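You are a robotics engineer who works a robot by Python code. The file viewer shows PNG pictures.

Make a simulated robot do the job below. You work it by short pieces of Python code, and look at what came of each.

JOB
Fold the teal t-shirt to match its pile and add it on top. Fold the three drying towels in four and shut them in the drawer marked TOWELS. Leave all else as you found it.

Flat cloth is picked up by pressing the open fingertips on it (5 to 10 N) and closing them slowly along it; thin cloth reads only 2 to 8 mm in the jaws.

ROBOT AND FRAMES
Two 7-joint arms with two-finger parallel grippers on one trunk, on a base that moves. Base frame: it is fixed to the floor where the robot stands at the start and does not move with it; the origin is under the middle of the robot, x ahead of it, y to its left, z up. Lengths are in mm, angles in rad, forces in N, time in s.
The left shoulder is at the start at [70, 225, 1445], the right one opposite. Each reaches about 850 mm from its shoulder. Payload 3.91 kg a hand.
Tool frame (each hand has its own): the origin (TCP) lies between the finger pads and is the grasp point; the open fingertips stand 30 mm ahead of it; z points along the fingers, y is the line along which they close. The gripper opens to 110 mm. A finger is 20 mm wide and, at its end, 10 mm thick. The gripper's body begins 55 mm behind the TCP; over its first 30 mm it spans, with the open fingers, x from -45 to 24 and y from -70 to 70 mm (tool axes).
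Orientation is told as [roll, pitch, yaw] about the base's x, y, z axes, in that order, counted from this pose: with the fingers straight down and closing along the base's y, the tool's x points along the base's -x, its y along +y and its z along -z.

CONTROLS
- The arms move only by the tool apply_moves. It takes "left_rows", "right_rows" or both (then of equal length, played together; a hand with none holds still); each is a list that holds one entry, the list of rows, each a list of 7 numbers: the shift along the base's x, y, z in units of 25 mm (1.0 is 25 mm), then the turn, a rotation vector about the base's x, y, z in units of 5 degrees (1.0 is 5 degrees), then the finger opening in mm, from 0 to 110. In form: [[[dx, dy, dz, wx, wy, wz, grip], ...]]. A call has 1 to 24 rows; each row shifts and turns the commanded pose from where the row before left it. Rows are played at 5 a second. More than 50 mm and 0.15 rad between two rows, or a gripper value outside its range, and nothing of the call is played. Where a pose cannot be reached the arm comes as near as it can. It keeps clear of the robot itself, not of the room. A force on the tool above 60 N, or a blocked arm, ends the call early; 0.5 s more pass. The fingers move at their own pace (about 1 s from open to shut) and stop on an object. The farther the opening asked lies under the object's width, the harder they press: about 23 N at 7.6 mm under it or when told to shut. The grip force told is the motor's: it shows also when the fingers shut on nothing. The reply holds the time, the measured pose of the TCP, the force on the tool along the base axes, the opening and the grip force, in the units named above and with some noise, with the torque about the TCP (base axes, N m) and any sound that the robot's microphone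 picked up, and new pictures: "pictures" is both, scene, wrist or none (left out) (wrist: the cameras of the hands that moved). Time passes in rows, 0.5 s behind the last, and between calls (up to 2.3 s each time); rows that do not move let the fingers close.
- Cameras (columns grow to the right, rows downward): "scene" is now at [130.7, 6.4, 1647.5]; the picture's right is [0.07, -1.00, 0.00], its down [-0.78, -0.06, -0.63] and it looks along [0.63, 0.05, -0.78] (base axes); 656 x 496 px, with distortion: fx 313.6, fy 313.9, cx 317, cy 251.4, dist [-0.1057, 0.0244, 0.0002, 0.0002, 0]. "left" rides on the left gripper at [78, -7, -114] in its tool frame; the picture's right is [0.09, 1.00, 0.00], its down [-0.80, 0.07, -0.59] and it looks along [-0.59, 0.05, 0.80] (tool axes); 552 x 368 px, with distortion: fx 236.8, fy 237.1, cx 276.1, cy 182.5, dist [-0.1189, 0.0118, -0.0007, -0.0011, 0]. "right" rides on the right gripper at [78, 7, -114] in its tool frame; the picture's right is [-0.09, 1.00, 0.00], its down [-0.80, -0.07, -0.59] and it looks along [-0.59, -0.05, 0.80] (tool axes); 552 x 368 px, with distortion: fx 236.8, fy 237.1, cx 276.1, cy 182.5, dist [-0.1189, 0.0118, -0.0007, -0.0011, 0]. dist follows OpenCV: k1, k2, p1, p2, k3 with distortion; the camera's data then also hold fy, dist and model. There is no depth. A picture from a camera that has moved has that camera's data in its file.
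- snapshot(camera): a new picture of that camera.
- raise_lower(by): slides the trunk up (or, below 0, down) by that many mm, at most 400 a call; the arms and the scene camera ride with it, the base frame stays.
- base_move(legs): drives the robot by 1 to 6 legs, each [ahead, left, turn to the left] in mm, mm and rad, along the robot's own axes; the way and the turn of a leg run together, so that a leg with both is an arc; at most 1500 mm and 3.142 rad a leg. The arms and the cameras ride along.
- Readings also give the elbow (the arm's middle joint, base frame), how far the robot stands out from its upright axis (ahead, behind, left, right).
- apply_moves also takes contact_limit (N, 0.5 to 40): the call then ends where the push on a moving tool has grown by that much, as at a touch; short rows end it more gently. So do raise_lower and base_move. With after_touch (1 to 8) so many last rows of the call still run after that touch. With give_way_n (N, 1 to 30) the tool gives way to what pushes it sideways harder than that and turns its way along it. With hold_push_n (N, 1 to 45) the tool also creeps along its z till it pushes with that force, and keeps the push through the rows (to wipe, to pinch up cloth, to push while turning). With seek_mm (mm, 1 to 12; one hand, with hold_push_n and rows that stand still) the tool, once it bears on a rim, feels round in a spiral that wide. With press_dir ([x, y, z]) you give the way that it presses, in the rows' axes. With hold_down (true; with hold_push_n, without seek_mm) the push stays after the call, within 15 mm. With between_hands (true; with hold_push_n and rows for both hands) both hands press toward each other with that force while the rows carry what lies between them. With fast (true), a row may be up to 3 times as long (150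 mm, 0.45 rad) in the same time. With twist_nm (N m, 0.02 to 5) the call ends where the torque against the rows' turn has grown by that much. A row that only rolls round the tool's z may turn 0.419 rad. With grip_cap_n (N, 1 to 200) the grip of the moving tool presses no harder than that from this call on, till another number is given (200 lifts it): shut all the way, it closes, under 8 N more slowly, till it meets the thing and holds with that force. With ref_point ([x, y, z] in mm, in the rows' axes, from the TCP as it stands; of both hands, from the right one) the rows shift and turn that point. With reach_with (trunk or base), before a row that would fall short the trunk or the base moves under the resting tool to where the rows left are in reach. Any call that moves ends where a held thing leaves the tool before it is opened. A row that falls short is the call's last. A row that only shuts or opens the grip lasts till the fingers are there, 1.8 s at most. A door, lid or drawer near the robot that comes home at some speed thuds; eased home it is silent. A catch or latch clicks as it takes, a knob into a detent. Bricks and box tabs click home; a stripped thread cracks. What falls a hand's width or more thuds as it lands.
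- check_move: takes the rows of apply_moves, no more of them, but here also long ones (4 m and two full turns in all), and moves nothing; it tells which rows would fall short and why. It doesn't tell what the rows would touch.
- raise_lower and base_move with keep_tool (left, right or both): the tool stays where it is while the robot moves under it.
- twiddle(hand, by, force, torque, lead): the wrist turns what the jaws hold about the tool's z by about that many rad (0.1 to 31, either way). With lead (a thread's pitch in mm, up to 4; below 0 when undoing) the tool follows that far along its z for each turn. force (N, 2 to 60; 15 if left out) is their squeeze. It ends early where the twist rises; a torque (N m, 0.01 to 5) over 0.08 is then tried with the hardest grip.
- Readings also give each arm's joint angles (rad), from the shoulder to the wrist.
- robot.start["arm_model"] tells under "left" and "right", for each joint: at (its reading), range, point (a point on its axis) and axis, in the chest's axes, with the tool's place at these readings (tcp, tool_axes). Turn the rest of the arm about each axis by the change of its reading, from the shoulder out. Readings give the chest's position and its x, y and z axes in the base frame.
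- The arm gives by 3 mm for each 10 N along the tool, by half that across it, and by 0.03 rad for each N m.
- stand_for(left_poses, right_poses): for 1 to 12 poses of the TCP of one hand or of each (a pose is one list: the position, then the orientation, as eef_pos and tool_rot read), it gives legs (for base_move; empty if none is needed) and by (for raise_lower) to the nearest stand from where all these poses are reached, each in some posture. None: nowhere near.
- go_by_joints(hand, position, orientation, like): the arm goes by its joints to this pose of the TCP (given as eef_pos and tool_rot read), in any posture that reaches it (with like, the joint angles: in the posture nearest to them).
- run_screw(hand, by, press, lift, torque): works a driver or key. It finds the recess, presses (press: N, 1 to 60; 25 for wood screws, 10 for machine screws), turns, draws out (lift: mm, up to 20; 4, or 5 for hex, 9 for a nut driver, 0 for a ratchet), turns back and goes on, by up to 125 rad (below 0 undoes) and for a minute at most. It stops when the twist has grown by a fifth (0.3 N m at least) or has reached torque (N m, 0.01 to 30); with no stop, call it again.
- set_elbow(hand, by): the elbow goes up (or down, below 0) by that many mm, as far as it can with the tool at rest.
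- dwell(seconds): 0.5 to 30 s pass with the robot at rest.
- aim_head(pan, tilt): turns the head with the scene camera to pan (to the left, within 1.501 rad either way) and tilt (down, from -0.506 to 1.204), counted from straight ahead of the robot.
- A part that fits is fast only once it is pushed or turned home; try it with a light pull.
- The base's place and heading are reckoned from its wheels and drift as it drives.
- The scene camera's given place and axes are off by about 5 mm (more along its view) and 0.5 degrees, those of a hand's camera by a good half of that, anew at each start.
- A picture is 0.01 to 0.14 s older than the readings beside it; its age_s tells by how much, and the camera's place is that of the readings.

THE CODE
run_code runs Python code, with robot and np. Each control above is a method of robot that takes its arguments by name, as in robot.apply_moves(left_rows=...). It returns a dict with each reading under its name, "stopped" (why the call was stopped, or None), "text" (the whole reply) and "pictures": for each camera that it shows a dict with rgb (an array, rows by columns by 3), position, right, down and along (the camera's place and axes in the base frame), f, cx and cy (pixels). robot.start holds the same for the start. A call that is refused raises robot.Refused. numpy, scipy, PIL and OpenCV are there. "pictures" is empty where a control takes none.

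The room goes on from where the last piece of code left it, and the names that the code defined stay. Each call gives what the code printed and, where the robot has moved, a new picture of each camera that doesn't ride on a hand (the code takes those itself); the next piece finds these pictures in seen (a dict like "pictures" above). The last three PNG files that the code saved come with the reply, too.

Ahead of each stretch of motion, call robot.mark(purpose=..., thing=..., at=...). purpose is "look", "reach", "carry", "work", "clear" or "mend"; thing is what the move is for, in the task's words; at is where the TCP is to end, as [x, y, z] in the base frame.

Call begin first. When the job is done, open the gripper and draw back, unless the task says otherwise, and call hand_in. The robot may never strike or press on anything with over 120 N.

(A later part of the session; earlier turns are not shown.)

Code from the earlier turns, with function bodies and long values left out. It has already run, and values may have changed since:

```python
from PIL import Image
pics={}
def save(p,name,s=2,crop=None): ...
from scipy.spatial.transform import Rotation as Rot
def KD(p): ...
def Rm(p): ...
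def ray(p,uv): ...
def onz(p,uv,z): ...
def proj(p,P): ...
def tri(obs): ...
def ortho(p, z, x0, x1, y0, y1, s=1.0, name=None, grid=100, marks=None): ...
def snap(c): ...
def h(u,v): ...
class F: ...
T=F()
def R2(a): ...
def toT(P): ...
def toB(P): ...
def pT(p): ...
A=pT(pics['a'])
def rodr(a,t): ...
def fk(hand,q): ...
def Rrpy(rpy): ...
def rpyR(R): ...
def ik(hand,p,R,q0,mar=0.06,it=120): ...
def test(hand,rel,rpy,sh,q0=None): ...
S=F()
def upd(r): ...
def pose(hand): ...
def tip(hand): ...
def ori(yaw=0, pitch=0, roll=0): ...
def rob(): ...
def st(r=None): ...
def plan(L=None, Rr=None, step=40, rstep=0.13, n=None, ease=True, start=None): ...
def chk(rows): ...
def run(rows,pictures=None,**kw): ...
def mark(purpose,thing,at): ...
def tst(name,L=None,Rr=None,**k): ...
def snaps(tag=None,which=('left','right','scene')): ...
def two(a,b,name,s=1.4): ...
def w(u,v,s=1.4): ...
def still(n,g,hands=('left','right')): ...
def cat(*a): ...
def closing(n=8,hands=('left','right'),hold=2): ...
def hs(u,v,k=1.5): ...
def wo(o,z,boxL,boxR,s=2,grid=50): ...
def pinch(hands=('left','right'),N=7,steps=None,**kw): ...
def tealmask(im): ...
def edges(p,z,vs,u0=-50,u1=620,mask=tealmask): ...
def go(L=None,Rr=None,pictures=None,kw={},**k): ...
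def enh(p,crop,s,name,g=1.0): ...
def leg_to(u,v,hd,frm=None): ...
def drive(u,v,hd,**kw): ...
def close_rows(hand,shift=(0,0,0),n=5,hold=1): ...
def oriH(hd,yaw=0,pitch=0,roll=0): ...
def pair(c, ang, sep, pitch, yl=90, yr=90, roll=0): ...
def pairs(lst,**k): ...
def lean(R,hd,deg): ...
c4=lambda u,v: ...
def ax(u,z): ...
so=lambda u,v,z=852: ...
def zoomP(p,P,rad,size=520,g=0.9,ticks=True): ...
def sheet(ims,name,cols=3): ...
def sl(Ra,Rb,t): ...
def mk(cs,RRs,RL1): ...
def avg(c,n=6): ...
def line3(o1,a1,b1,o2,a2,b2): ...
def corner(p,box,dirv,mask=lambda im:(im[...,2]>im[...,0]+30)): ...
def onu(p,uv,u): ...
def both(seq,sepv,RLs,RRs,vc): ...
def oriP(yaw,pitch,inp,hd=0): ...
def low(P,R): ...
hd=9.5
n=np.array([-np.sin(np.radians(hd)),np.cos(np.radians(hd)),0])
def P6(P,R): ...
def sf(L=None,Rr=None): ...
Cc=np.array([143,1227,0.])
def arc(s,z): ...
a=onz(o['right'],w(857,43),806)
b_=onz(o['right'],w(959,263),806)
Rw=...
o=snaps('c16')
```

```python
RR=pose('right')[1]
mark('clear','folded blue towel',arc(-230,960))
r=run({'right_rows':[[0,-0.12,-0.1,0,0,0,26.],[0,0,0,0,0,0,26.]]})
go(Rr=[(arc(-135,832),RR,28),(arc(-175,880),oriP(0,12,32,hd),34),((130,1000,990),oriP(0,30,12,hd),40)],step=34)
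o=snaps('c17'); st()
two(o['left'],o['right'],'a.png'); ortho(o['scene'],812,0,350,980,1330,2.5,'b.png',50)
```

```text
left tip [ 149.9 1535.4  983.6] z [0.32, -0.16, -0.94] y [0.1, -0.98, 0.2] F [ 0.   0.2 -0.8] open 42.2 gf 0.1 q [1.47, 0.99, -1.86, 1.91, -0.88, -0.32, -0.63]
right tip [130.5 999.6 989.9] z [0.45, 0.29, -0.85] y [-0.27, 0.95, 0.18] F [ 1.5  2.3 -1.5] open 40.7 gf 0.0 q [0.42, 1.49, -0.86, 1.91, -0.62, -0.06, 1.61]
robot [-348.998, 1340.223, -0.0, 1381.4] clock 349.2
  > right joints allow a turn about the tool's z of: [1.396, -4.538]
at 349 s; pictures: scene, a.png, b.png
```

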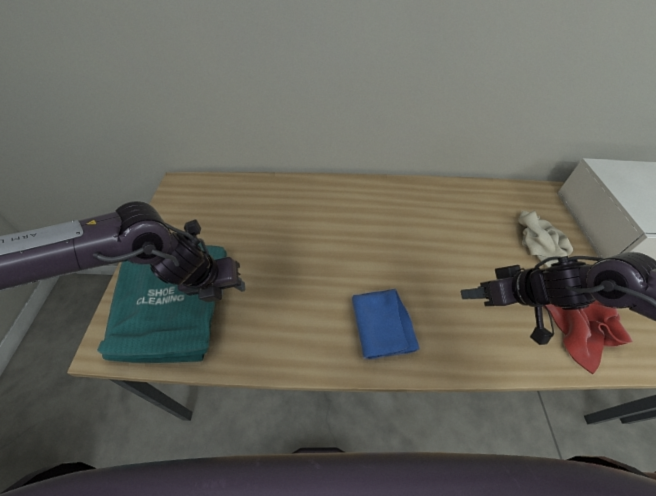

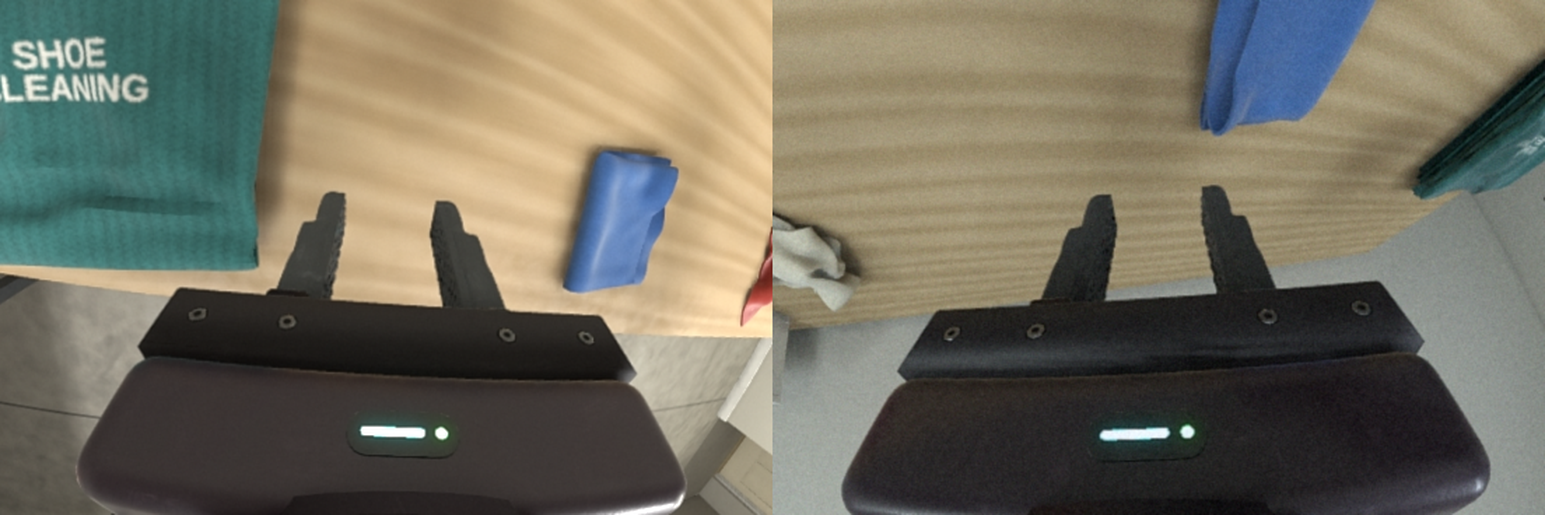

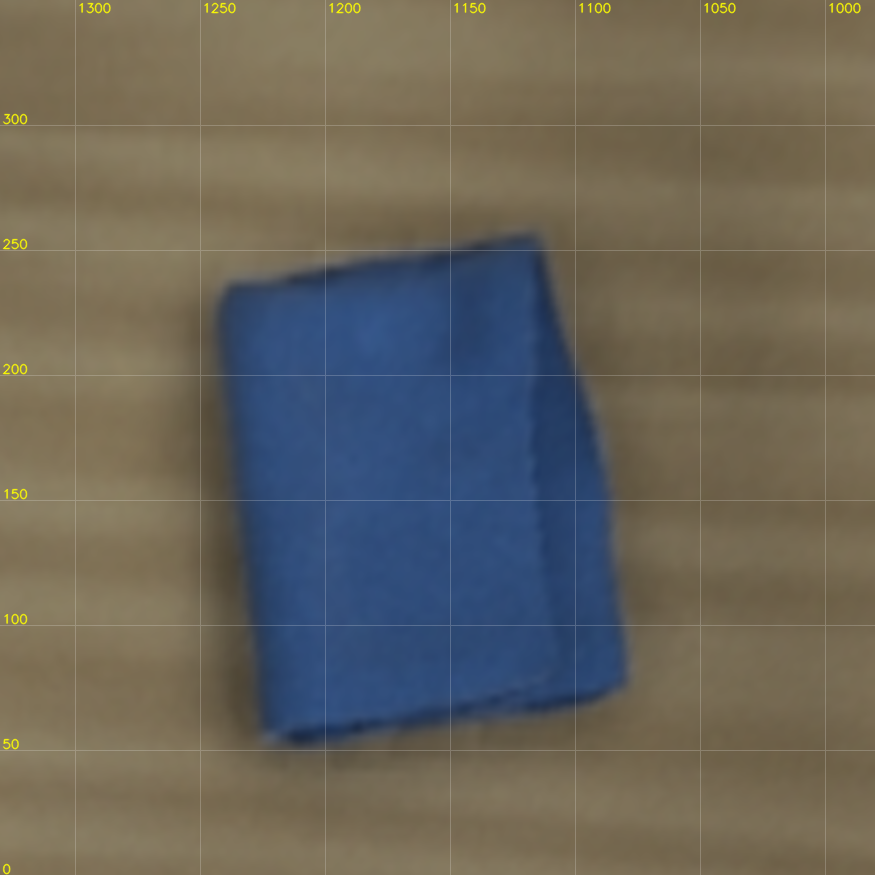

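```python
ar=avg('right',6); al=avg('left',4)
sheet([zoomP(ar,(190,1130,810),110,700),zoomP(al,(150,1160,810),130,700)],'a.png',2)
for k in ('c9','c10'):
    pass
enh(pics['c9']['scene'],(510,130,656,280),6,'b.png',1.0)
print(A['position'],A['along']); save(A,'c.png',2)
```

```text
[-209.3 1161.3 1646.8] [ 0.6 -0.  -0.8]
at 349 s; pictures: a.png, b.png, c.png
```

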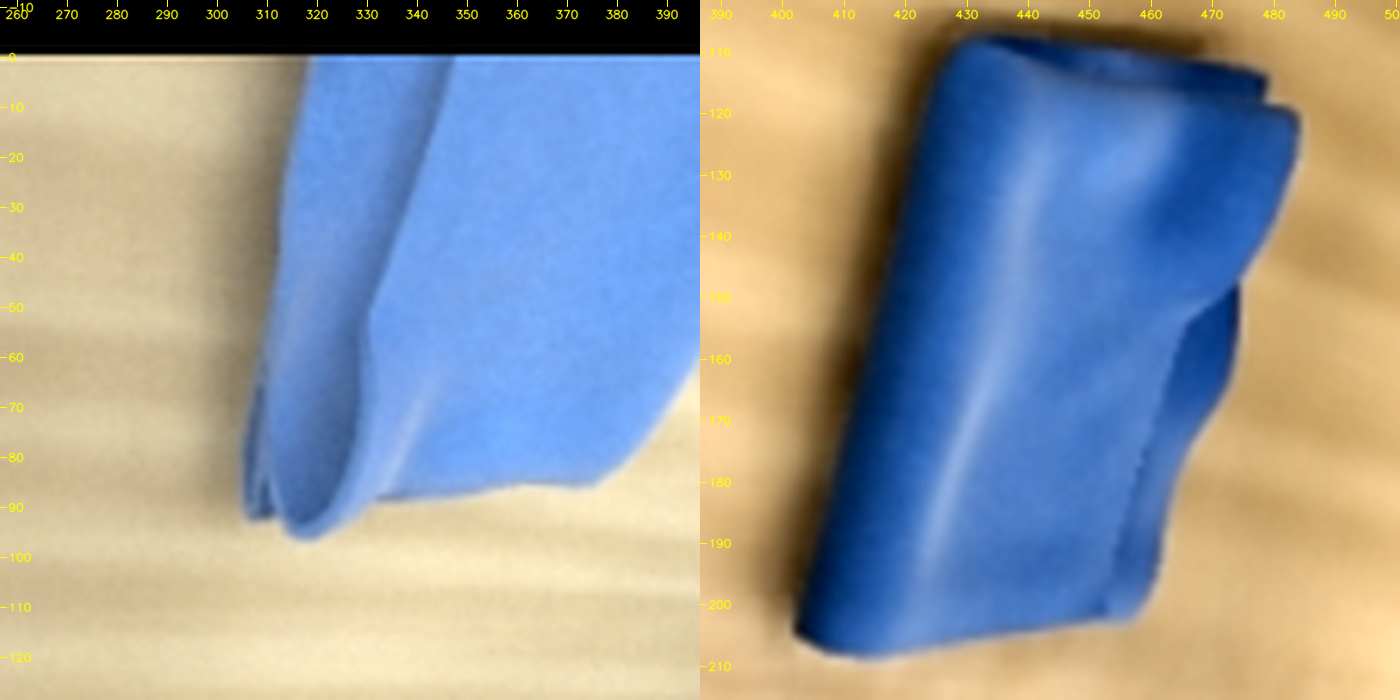

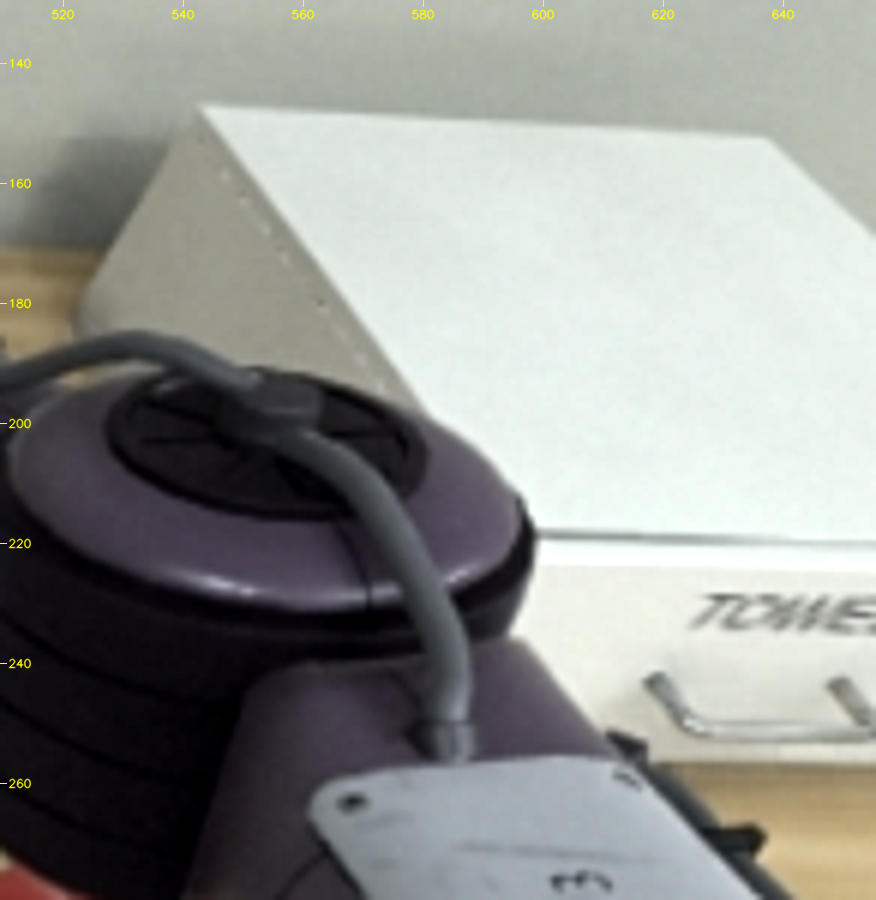

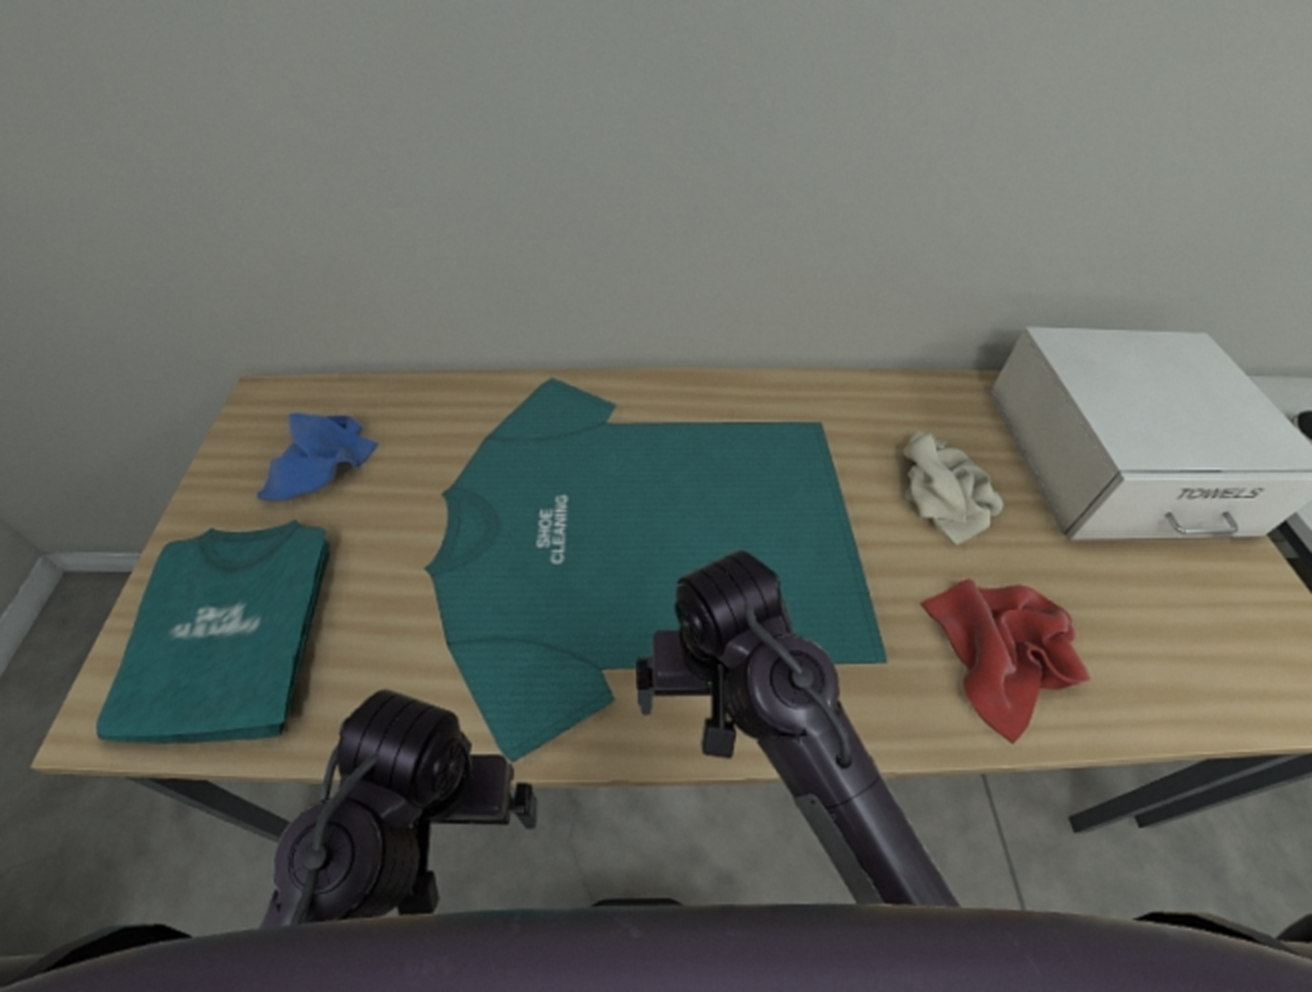

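```python
hd=5.5; n=np.array([-np.sin(np.radians(hd)),np.cos(np.radians(hd)),0])
E=np.array([145,1237,0.]); G=E-23*n; Rg=oriP(180,3,-8,hd)
mark('reach','folded blue towel',(G[0],G[1],808))
drive(-350,1120,0.0)
o=snaps('c18')
ortho(o['scene'],812,0,350,980,1330,2,'b.png',50); ortho(o['left'],812,0,350,980,1330,2,'c.png',50)
rows=tst('',L=[((G[0],G[1]+10,870),Rg,56),((G[0],G[1],800),Rg,56)],step=35)
```

```text
left tip [ 150.5 1312.6  983.8] z [0.31, -0.16, -0.94] y [0.09, -0.98, 0.2] F [-0.9  0.6 -1. ] open 42.2 gf 0.1 q [1.47, 0.99, -1.86, 1.91, -0.88, -0.32, -0.63]
right tip [128.6 777.  989.8] z [0.45, 0.29, -0.84] y [-0.27, 0.95, 0.18] F [1.3 2.9 1.3] open 40.7 gf 0.0 q [0.42, 1.49, -0.86, 1.91, -0.62, -0.06, 1.61]
robot [-348.399, 1118.875, -0.008, 1381.4] clock 351.6
 8 every row is in reach
at 352 s; pictures: scene, b.png, c.png
```

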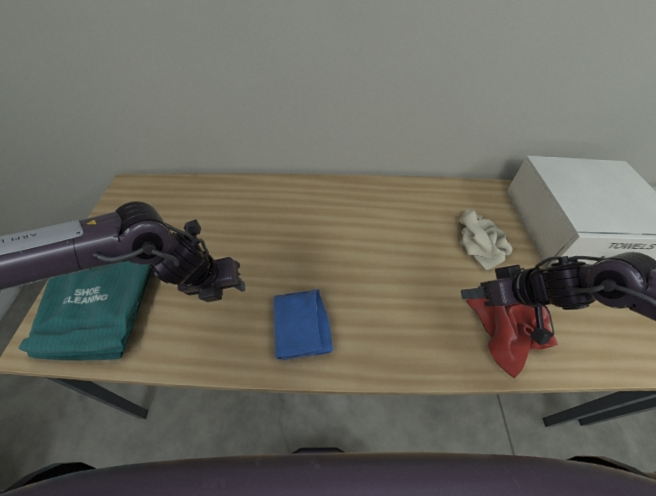

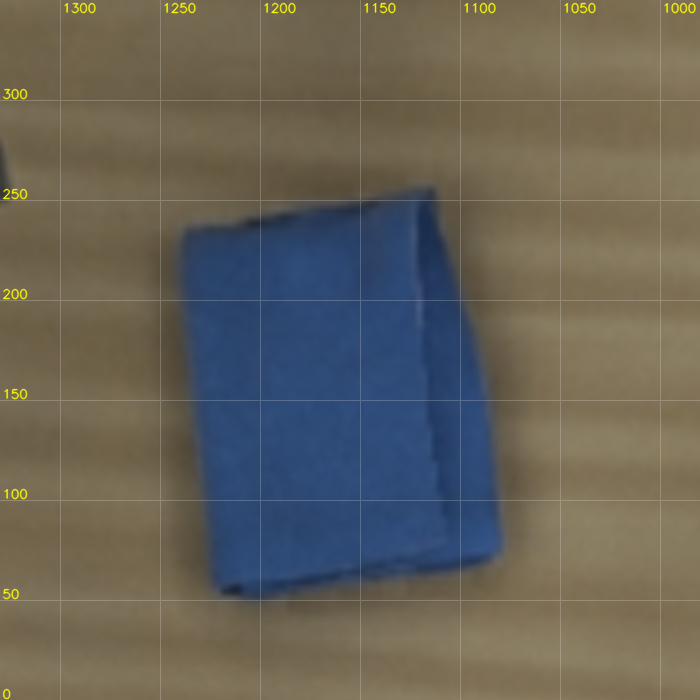

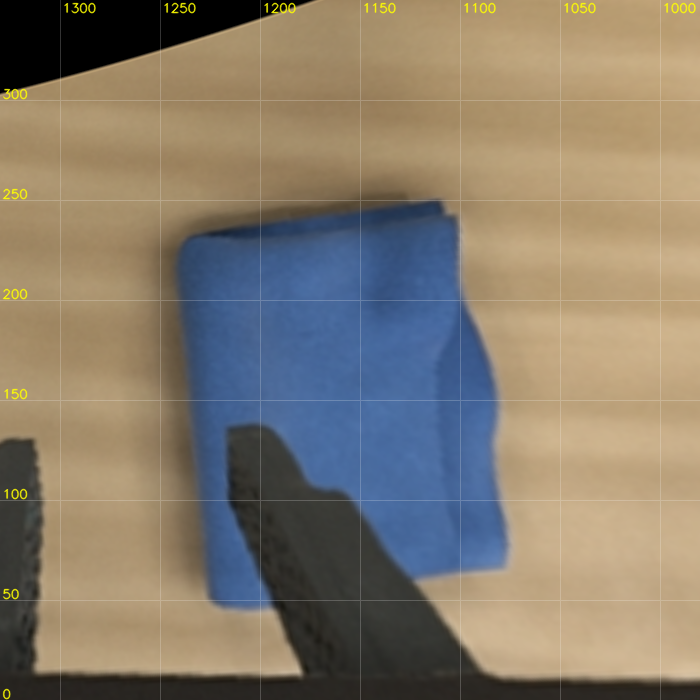

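```python
E=np.array([141,1235,0.]); G=E-22*n
go(L=[((G[0],G[1]+6,870),Rg,54),((G[0],G[1],818),Rg,54)],step=35)
r=run(still(4,None,('left',)),hold_push_n=6,press_dir=[0,0,-1])
o=snaps('c19',('left','right')); st()
two(o['left'],o['right'],'a.png')
```

```text
left tip [ 143.1 1214.9  811. ] z [0.07, -0.13, -0.99] y [0.08, -0.99, 0.14] F [1.8 0.5 3.7] open 54.0 gf 0.1 q [1.18, 0.41, -1.94, 1.25, -0.81, -0.14, -0.65]
right tip [128.6 777.7 989.8] z [0.45, 0.29, -0.85] y [-0.26, 0.95, 0.18] F [ 2.   2.3 -0.3] open 40.7 gf 0.0 q [0.42, 1.49, -0.86, 1.92, -0.62, -0.06, 1.61]
robot [-348.381, 1118.973, -0.006, 1381.2] clock 355.4
  > left joints allow a turn about the tool's z of: [2.793, -5.934]
at 355 s; pictures: scene, a.png
```

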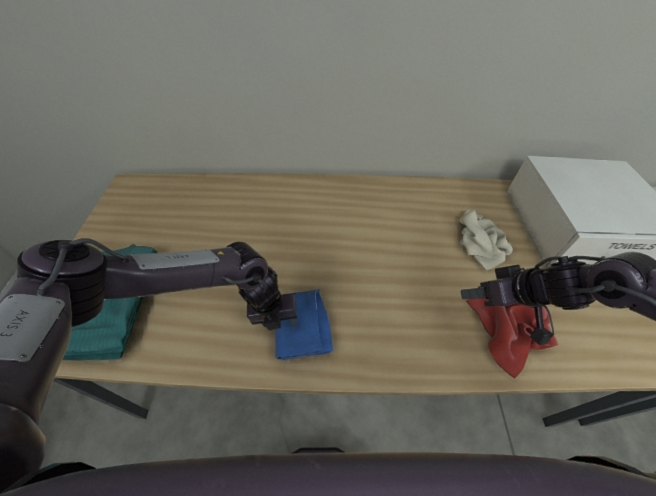

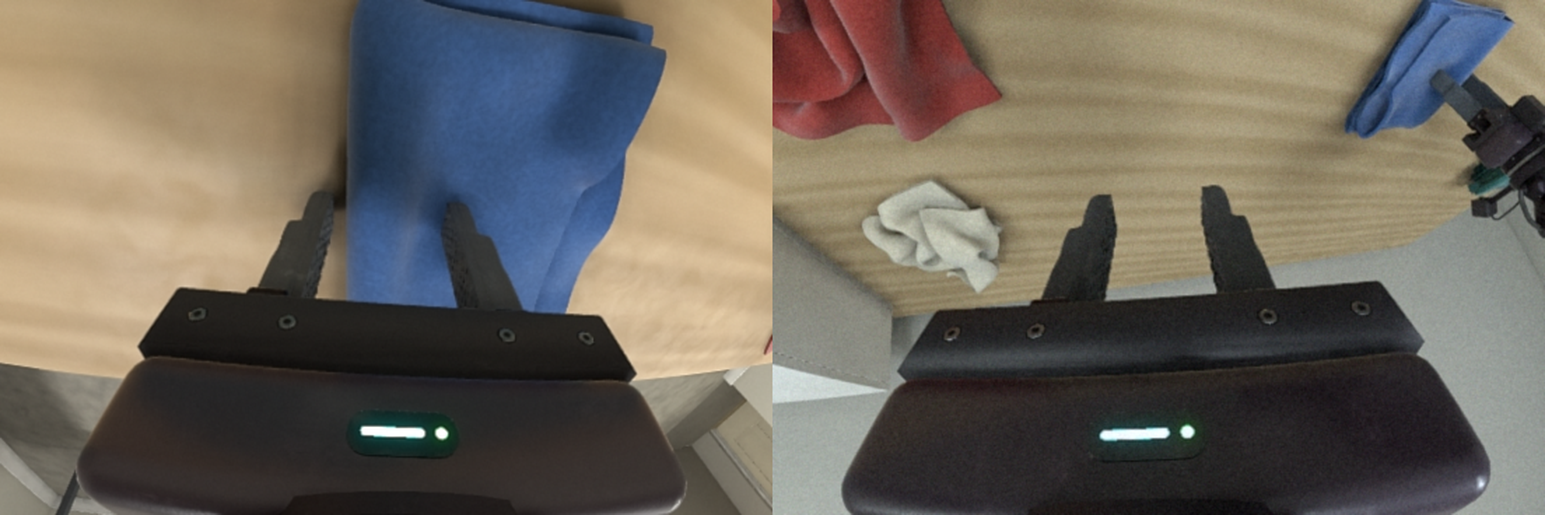

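```python
def scoop(hand,sgn,dh,gs,cap=26):
    # sgn: which finger (+1/-1 along tool y) is the inner one; its tip stays put, the outer stays dh lower
    p,R=pose(hand); g0=S.g[hand]; I=p+30*R[:,2]+sgn*R[:,1]*(g0/2+5); ph0=np.arcsin(sgn*R[2,1])
    ax=np.cross(sgn*R[:,1],[0,0,1.]); ax/=np.linalg.norm(ax); rows=[]; pp,Rp=p,R
    for g in gs:
        ge=max(g,13); ph=min(np.arcsin(min(dh/(ge+10),1)),np.radians(cap))
        Rn=Rot.from_rotvec(ax*(ph-ph0)).as_matrix()@R; pn=I-sgn*Rn[:,1]*(ge/2+5)-30*Rn[:,2]
        rows.append(list((pn-pp)@R2(T.th).T/25)+list(Rot.from_matrix(Rn@Rp.T).as_rotvec()@R2(T.th).T/np.radians(5))+[float(g)]); pp,Rp=pn,Rn
    return {hand+'_rows':rows}
rows=scoop('left',1,12.5,[50,42,34,26,20,14,0,0]); print(np.round(rows['left_rows'],2)); print(chk(rows))
r=run(rows,hold_push_n=6,press_dir=[0,0,-1])
o=snaps('c20',('left','right')); st()
two(o['left'],o['right'],'a.png')
```

```text
[[ 0.  -0.  -0.1 -0.8 -0.2  0.  50. ]
 [ 0.  -0.1 -0.  -0.4 -0.1 -0.  42. ]
 [ 0.  -0.1 -0.  -0.5 -0.1  0.  34. ]
 [ 0.  -0.1 -0.  -0.7 -0.2 -0.  26. ]
 [ 0.  -0.  -0.  -0.8 -0.2 -0.  20. ]
 [ 0.  -0.1  0.  -0.3 -0.1  0.  14. ]
 [ 0.  -0.   0.   0.   0.   0.   0. ]
 [ 0.   0.   0.   0.   0.   0.   0. ]]
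every row is in reach
left tip [ 145.6 1195.5  809.8] z [0.09, -0.43, -0.9] y [0.08, -0.9, 0.43] F [0.2 2.9 5.6] open 12.9 gf 23.8 q [1.08, 0.54, -1.88, 1.26, -0.55, 0.05, -0.79]
right tip [128.5 777.8 990.1] z [0.45, 0.29, -0.84] y [-0.26, 0.95, 0.18] F [ 2.5  1.2 -0.7] open 40.7 gf 0.1 q [0.42, 1.49, -0.86, 1.91, -0.62, -0.06, 1.61]
robot [-348.381, 1118.973, -0.008, 1381.2] clock 357.6
  > left joints allow a turn about the tool's z of: [2.618, -5.411]
at 358 s; pictures: scene, a.png
```

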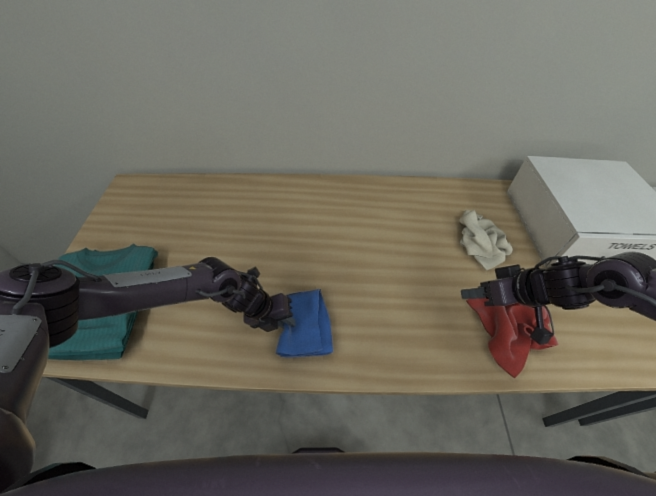

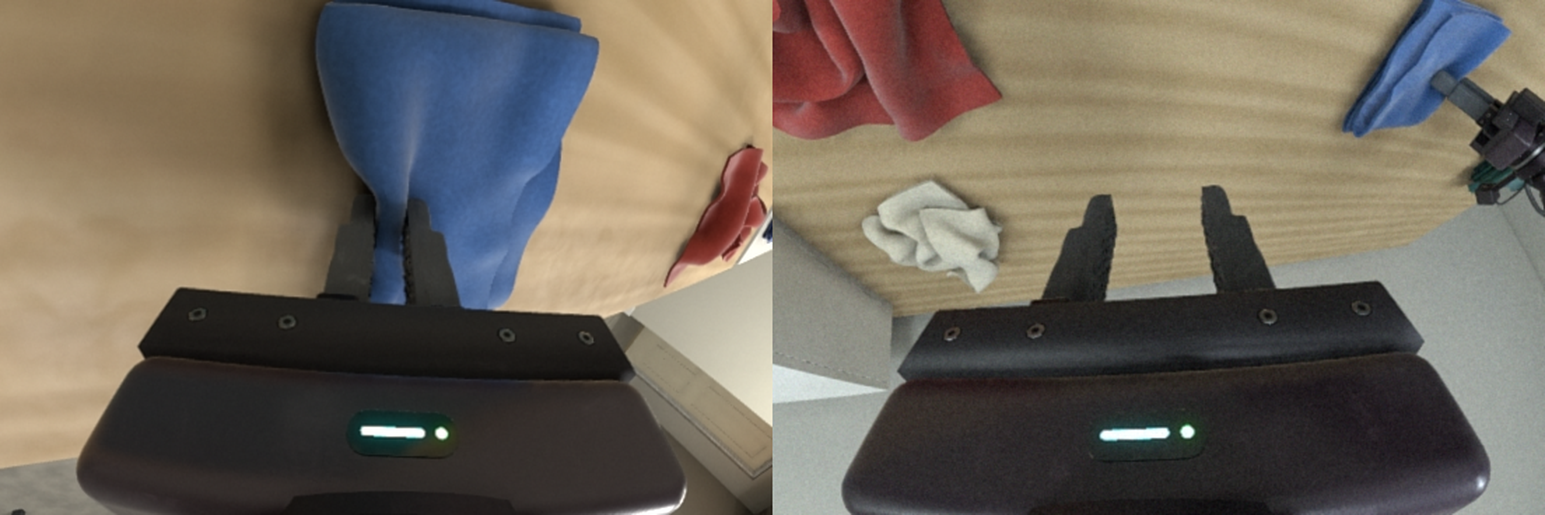

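```python
mark('carry','folded blue towel',(170,1270,1110))
Lw=[((145,1200,850),oriP(180,3,-22,hd),0),((146,1205,935),oriP(185,6,-12,hd),0),((158,1245,1040),oriP(225,18,-4,0),0),((170,1270,1110),oriP(270,28,0,0),0)]
Rw=[((128,785,992),oriP(-5,32,12,8),40),((128,810,998),oriP(-22,38,10,6),42),((128,870,1008),oriP(-58,46,5,4),44),((130,930,1020),oriP(-90,55,0,3),46)]
rows=tst('',Lw,Rw,step=34)
def ids(): return [(k,list(v.keys())[:3]) for k,v in pics.items()]
print(ids())
c9=pics['c4']['scene']
for nm,a,b_ in [('top front left',(560,236),(596.5,219.5)),('top back left',(514,163.5),(543,148)),('bot front left',(535,269),(565,255)),('top back right',(604,166.5),(637,153))]:
    print(nm,tri([(A,a),(c9,b_)]))
print(onz(A,(535,269),800),onz(A,(633,267),800),onz(A,(496,195),800))
```

```text
17 every row is in reach
[('l1', ['position', 'right', 'down']), ('s0', ['position', 'right', 'down']), ('l2', ['position', 'right', 'down']), ('r1', ['position', 'right', 'down']), ('a', ['position', 'right', 'down']), ('aL', ['position', 'right', 'down']), ('aR', ['position', 'right', 'down']), ('bL', ['position', 'right', 'down']), ('bR', ['position', 'right', 'down']), ('c', ['left', 'right', 'scene']), ('d0', ['position', 'right', 'down']), ('e', ['left', 'right', 'scene']), ('f', ['left', 'right', 'scene']), ('g', ['left']), ('h', ['left', 'right', 'scene']), ('pile', ['left', 'right', 'scene']), ('b1', ['left', 'right', 'scene']), ('b2', ['left', 'right', 'scene']), ('c0', ['left', 'right', 'scene']), ('c1', ['left', 'right', 'scene']), ('c2', ['left', 'right', 'scene']), ('c3', ['left', 'right', 'scene']), ('c3a', ['left', 'right', 'scene']), ('c4', ['left', 'right', 'scene']), ('c5', ['right', 'scene']), ('c6', ['left', 'right', 'scene']), ('c7', ['right']), ('c8', ['left', 'right',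 'scene']), ('c9', ['left', 'right', 'scene']), ('c10', ['left', 'right', 'scene']), ('c11', ['left', 'right', 'scene']), ('c12', ['left', 'right', 'scene']), ('c13', ['left', 'right']), ('c14', ['left', 'right']), ('c15', ['left', 'right', 'scene']), ('c16', ['left', 'right', 'scene']), ('c17', ['left', 'right', 'scene']), ('c18', ['left', 'right', 'scene']), ('c19', ['left', 'right']), ('c20', ['left', 'right'])]
top front left (array([ 242.1,  551.7, 1096. ]), [array([5. , 8.9]), array([-5.4, -8.9])])
top back left (array([ 489. ,  584.7, 1126.4]), [array([3.8, 7.3]), array([-3.9, -7.3])])
bot front left (array([275.3, 496.3, 910.6]), [array([4. , 6.9]), array([-4.3, -6.9])])
top back right (array([ 413.4,  380.6, 1175.4]), [array([4.1, 9.4]), array([-4.3, -9.5])])
[377.  398.4 800. ] [379.4   1.4 800. ] [756.5 398.6 800. ]
at 358 s; pictures: scene
```

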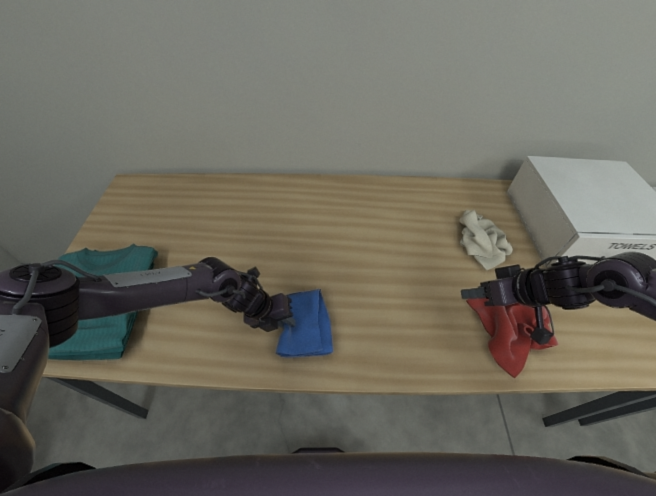

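```python
Rw=[((128,785,992),oriP(5,32,12,8),40),((128,810,998),oriP(22,38,10,6),42),((128,870,1008),oriP(58,46,5,4),44),((150,950,1020),oriP(90,55,0,3),46)]
go(Lw,Rw,step=34)
o=snaps('c21'); st()
two(o['left'],o['right'],'a.png')
ims=[]
for p in (A,pics['c']['scene'],pics['c16']['left'],pics['c5']['left'],pics['c20']['left'],pics['c8']['right']):
    try: ims.append(ortho(p,0,-900,300,-400,1200,0.3,'t.png',200)); ims[-1]=np.array(Image.open('t.png'))
    except Exception as e: print(e)
sheet(ims,'b.png',3)
```

```text
left tip [ 169.4 1269.5 1108. ] z [0.47, -0.0, -0.88] y [0.88, -0.01, 0.47] F [-0.1 -0.9 -2.5] open 9.5 gf 18.5 q [1.71, 0.78, -1.75, 2.05, -1.3, -0.42, 1.23]
right tip [ 150.4  949.8 1019.9] z [0.82, 0.05, -0.58] y [-0.57, -0.03, -0.82] F [2.2 3.1 0.2] open 43.7 gf 0.0 q [0.42, 1.06, -1.26, 2.18, 0.46, -0.96, -0.59]
robot [-348.381, 1118.973, -0.006, 1380.6] clock 361.8
  > left joints allow a turn about the tool's z of: [4.363, -1.745]
  > right joints allow a turn about the tool's z of: [4.712, -3.316]
Traceback (most recent call last):
  File "code143", line 6, in <module>
    for p in (A,pics['c']['scene'],pics['c16']['left'],pics['c5']['left'],pics['c20']['left'],pics['c8']['right']):
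                                                       ~~~~~~~~~~^^^^^^^^
KeyError: 'left'
at 362 s; pictures: scene, a.png
```

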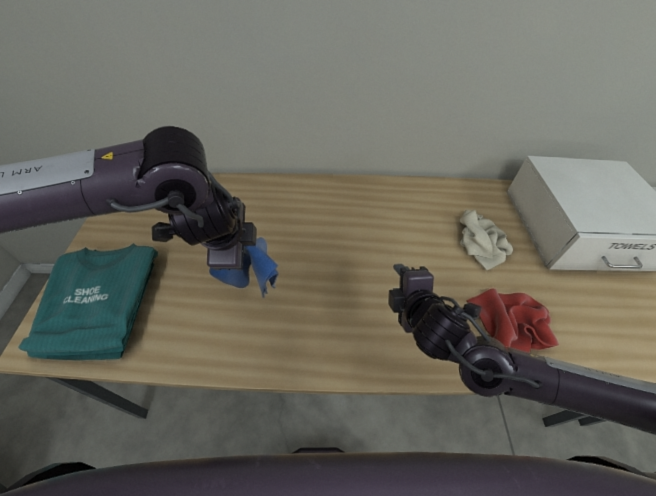

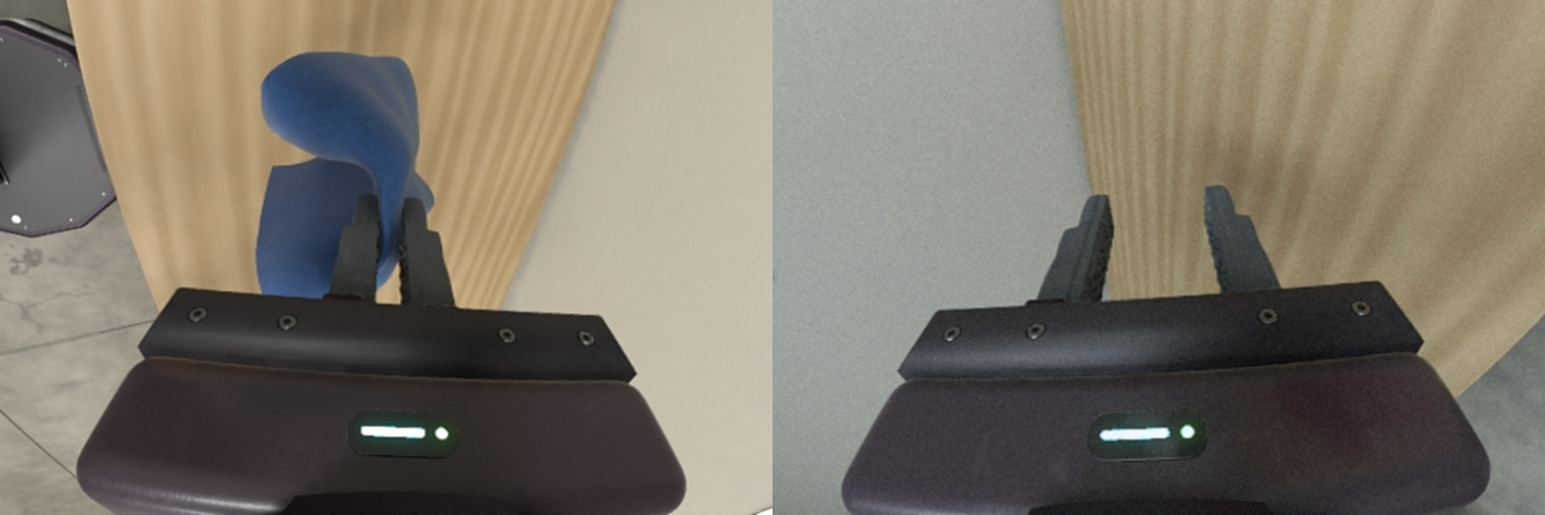

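```python
o={c:avg(c,3) for c in ('left','scene')}
enh(o['scene'],(190,220,300,310),10,'a.png',0.8); enh(o['left'],(160,20,340,230),5,'b.png',0.7); st()
ims=[]
for p in (A,pics['c']['scene'],pics['c16']['left'],pics['c20']['left'],pics['c8']['right'],pics['c18']['scene']):
    ortho(p,0,-900,300,-400,1200,0.3,'t.png',200); ims.append(np.array(Image.open('t.png')))
import os; os.remove('t.png')
sheet(ims,'c.png',3)
```

```text
left tip [ 169.4 1269.5 1108. ] z [0.47, -0.0, -0.88] y [0.88, -0.01, 0.47] F [-0.1 -0.9 -2.5] open 9.5 gf 18.5 q [1.71, 0.78, -1.75, 2.05, -1.3, -0.42, 1.23]
right tip [ 150.4  949.8 1019.9] z [0.82, 0.05, -0.58] y [-0.57, -0.03, -0.82] F [2.2 3.1 0.2] open 43.7 gf 0.0 q [0.42, 1.06, -1.26, 2.18, 0.46, -0.96, -0.59]
robot [-348.381, 1118.973, -0.006, 1380.6] clock 361.8
  > left joints allow a turn about the tool's z of: [4.363, -1.745]
  > right joints allow a turn about the tool's z of: [4.712, -3.316]
at 362 s; pictures: a.png, b.png, c.png
```

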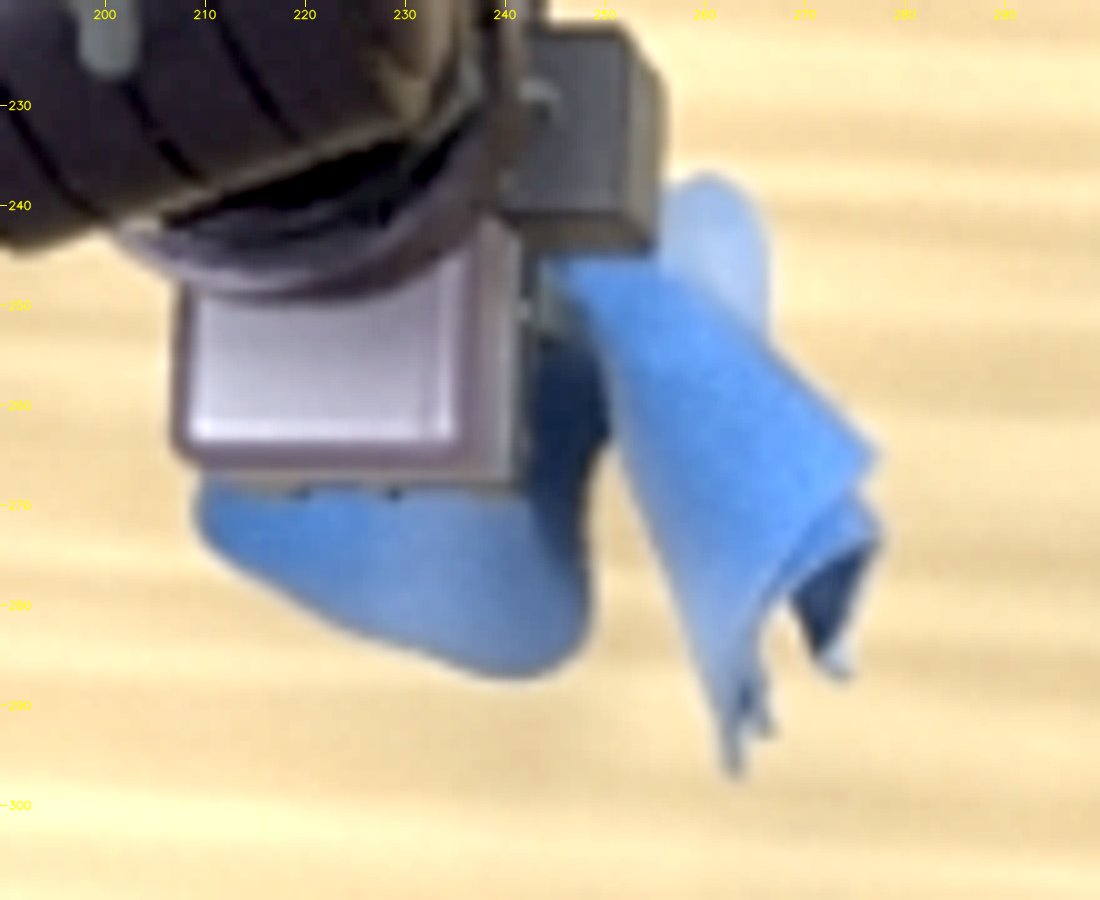

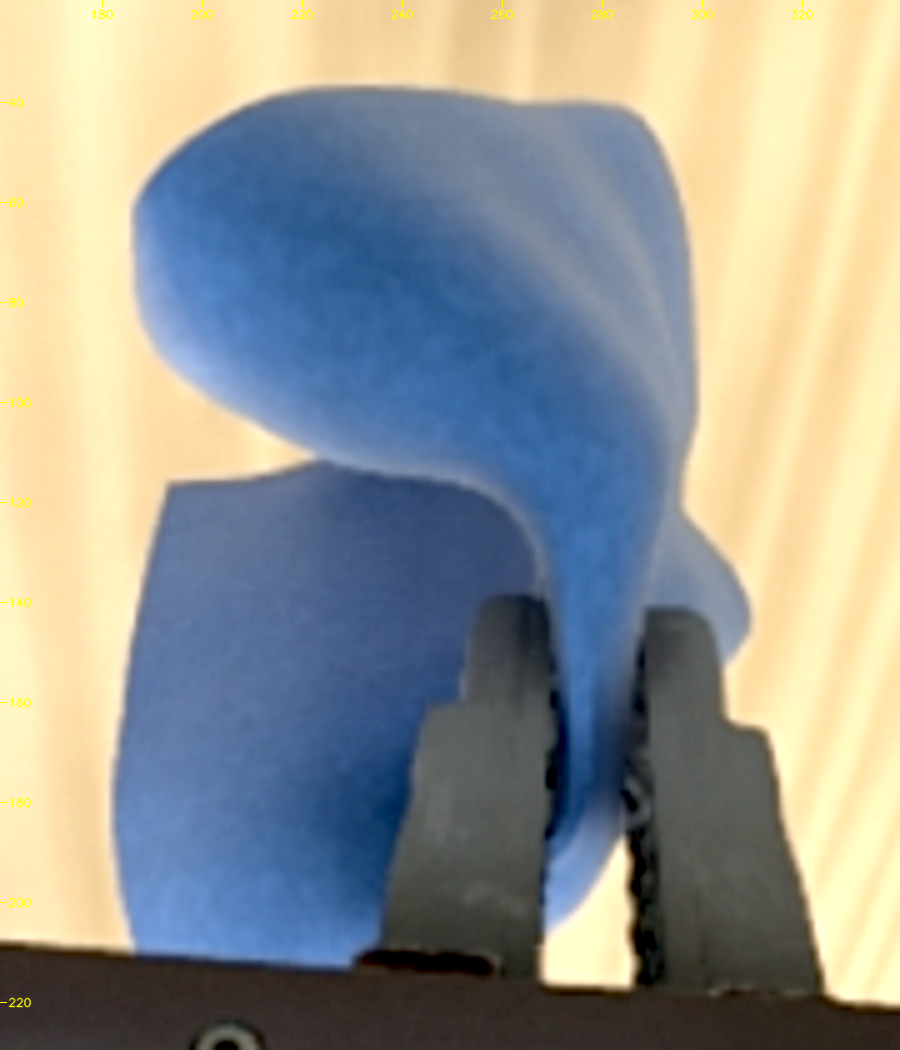

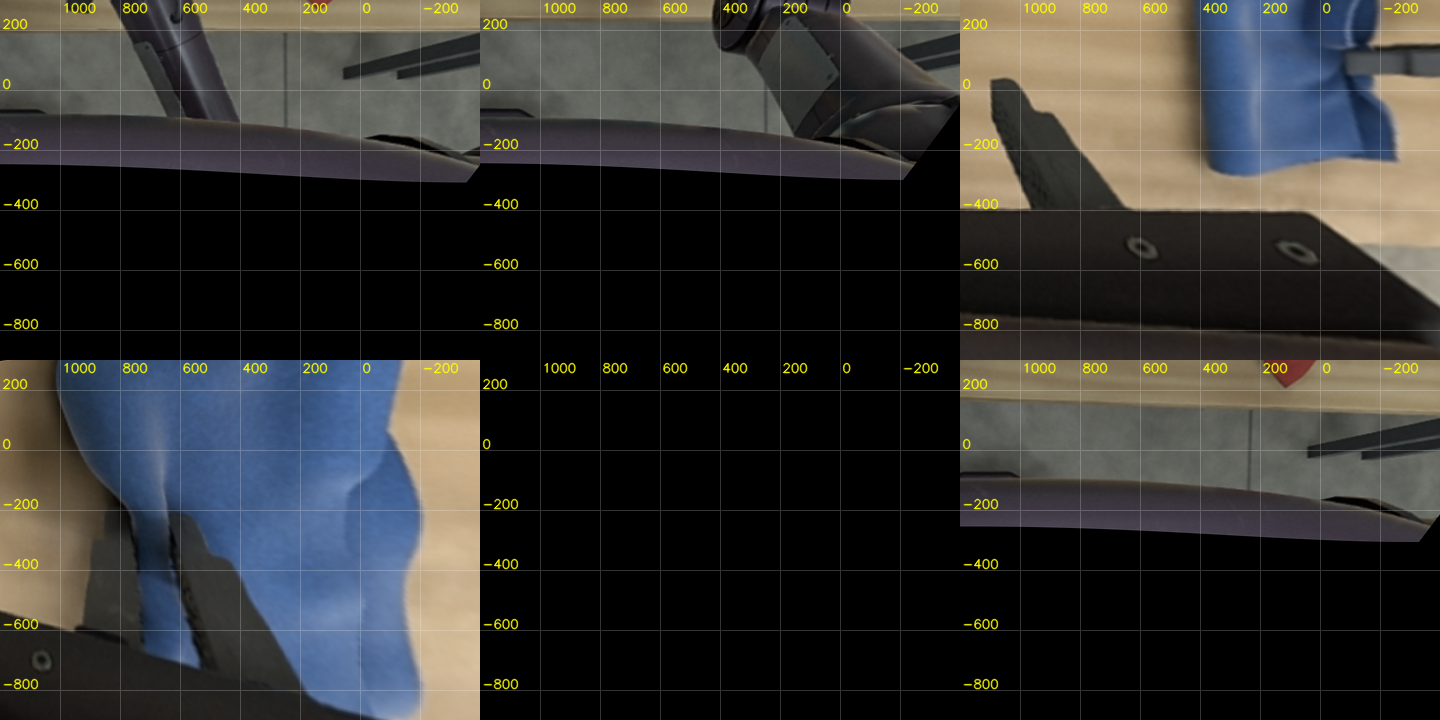

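```python
mark('look','floor on the way to the drawer',tuple(tip('left')))
r=upd(robot.aim_head(pan=-1.15,tilt=0.85))
p=snaps('c22',('scene',))['scene']; save(p,'a.png',1.6); ortho(p,0,-900,300,-500,1200,0.5,'b.png',200)
```

```text
at 364 s; pictures: scene, a.png, b.png
```

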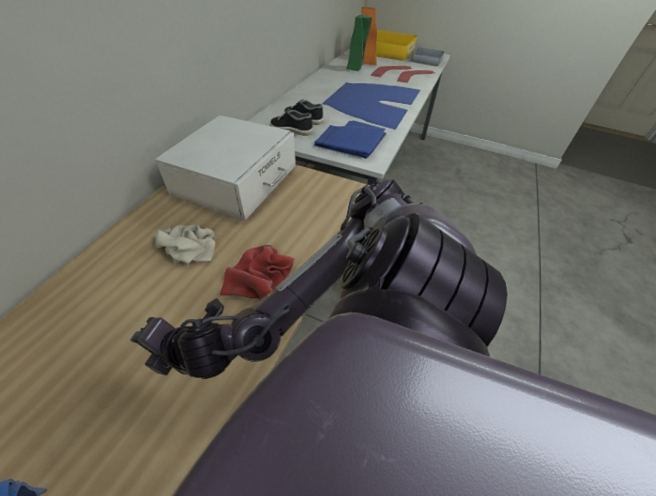

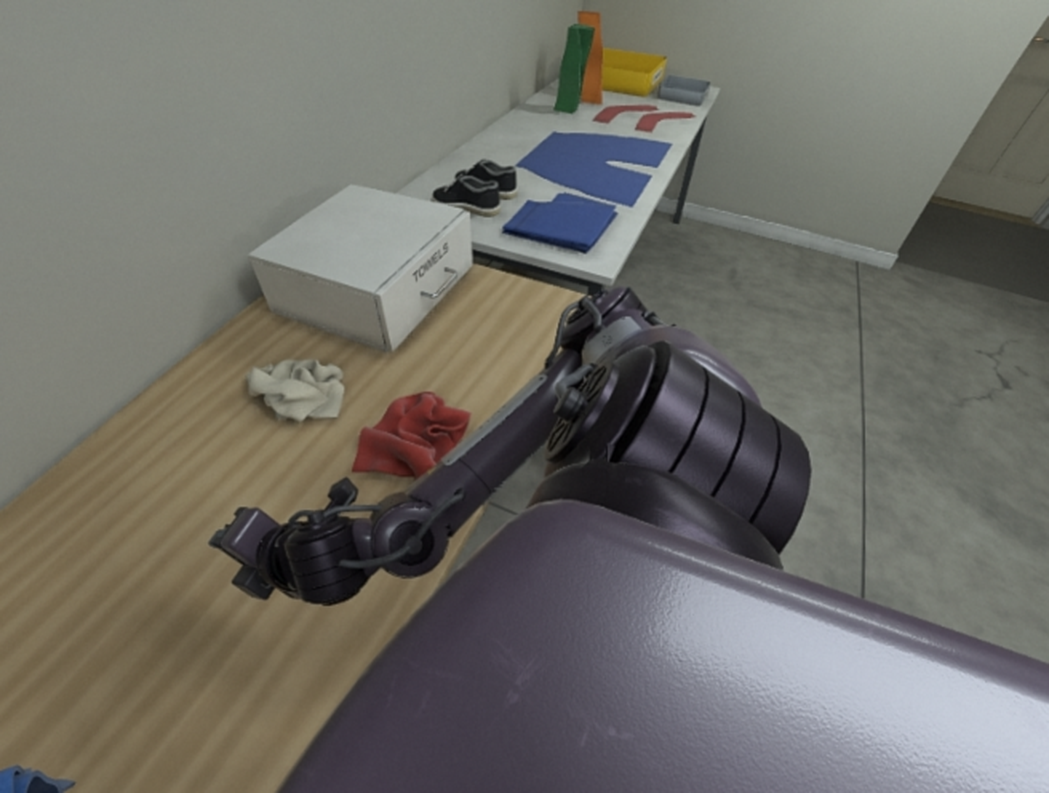

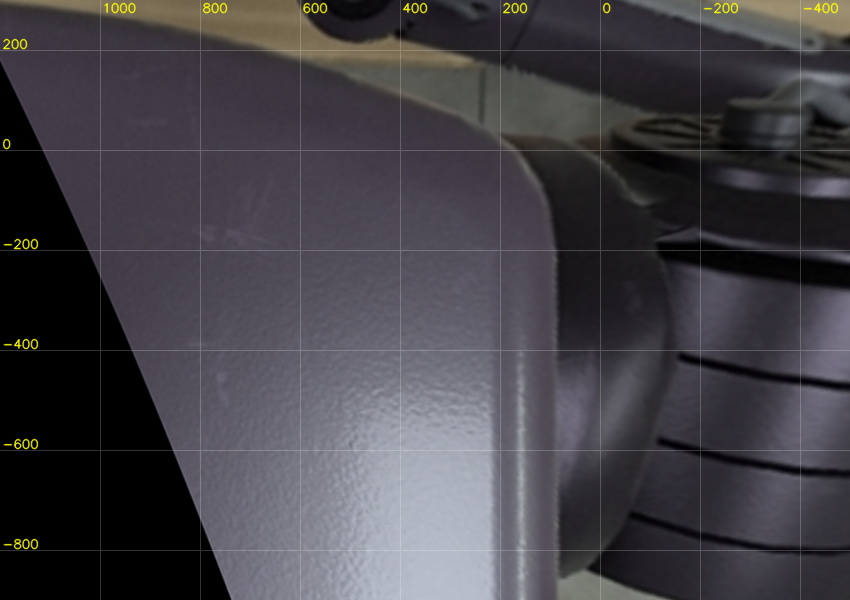

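```python
mark('carry','folded blue towel',(120,395,1108))
upd(robot.aim_head(pan=0.0,tilt=0.9))
drive(-400,245,0.0)
o=snaps('d1')
save(o['scene'],'a.png',2); two(o['left'],o['right'],'b.png')
```

```text
left tip [ 114.5  386.1 1108.2] z [0.47, -0.01, -0.88] y [0.88, -0.02, 0.47] F [-1.9 -0.8 -1.8] open 9.5 gf 17.6 q [1.71, 0.79, -1.75, 2.05, -1.3, -0.42, 1.23]
right tip [  91.7   66.8 1019.4] z [0.82, 0.04, -0.58] y [-0.57, -0.03, -0.82] F [ 4.8  3.3 -0.2] open 43.7 gf 0.1 q [0.42, 1.05, -1.26, 2.18, 0.46, -0.96, -0.59]
robot [-407.458, 247.058, -0.014, 1380.6] clock 370.6
at 371 s; pictures: scene, a.png, b.png
```

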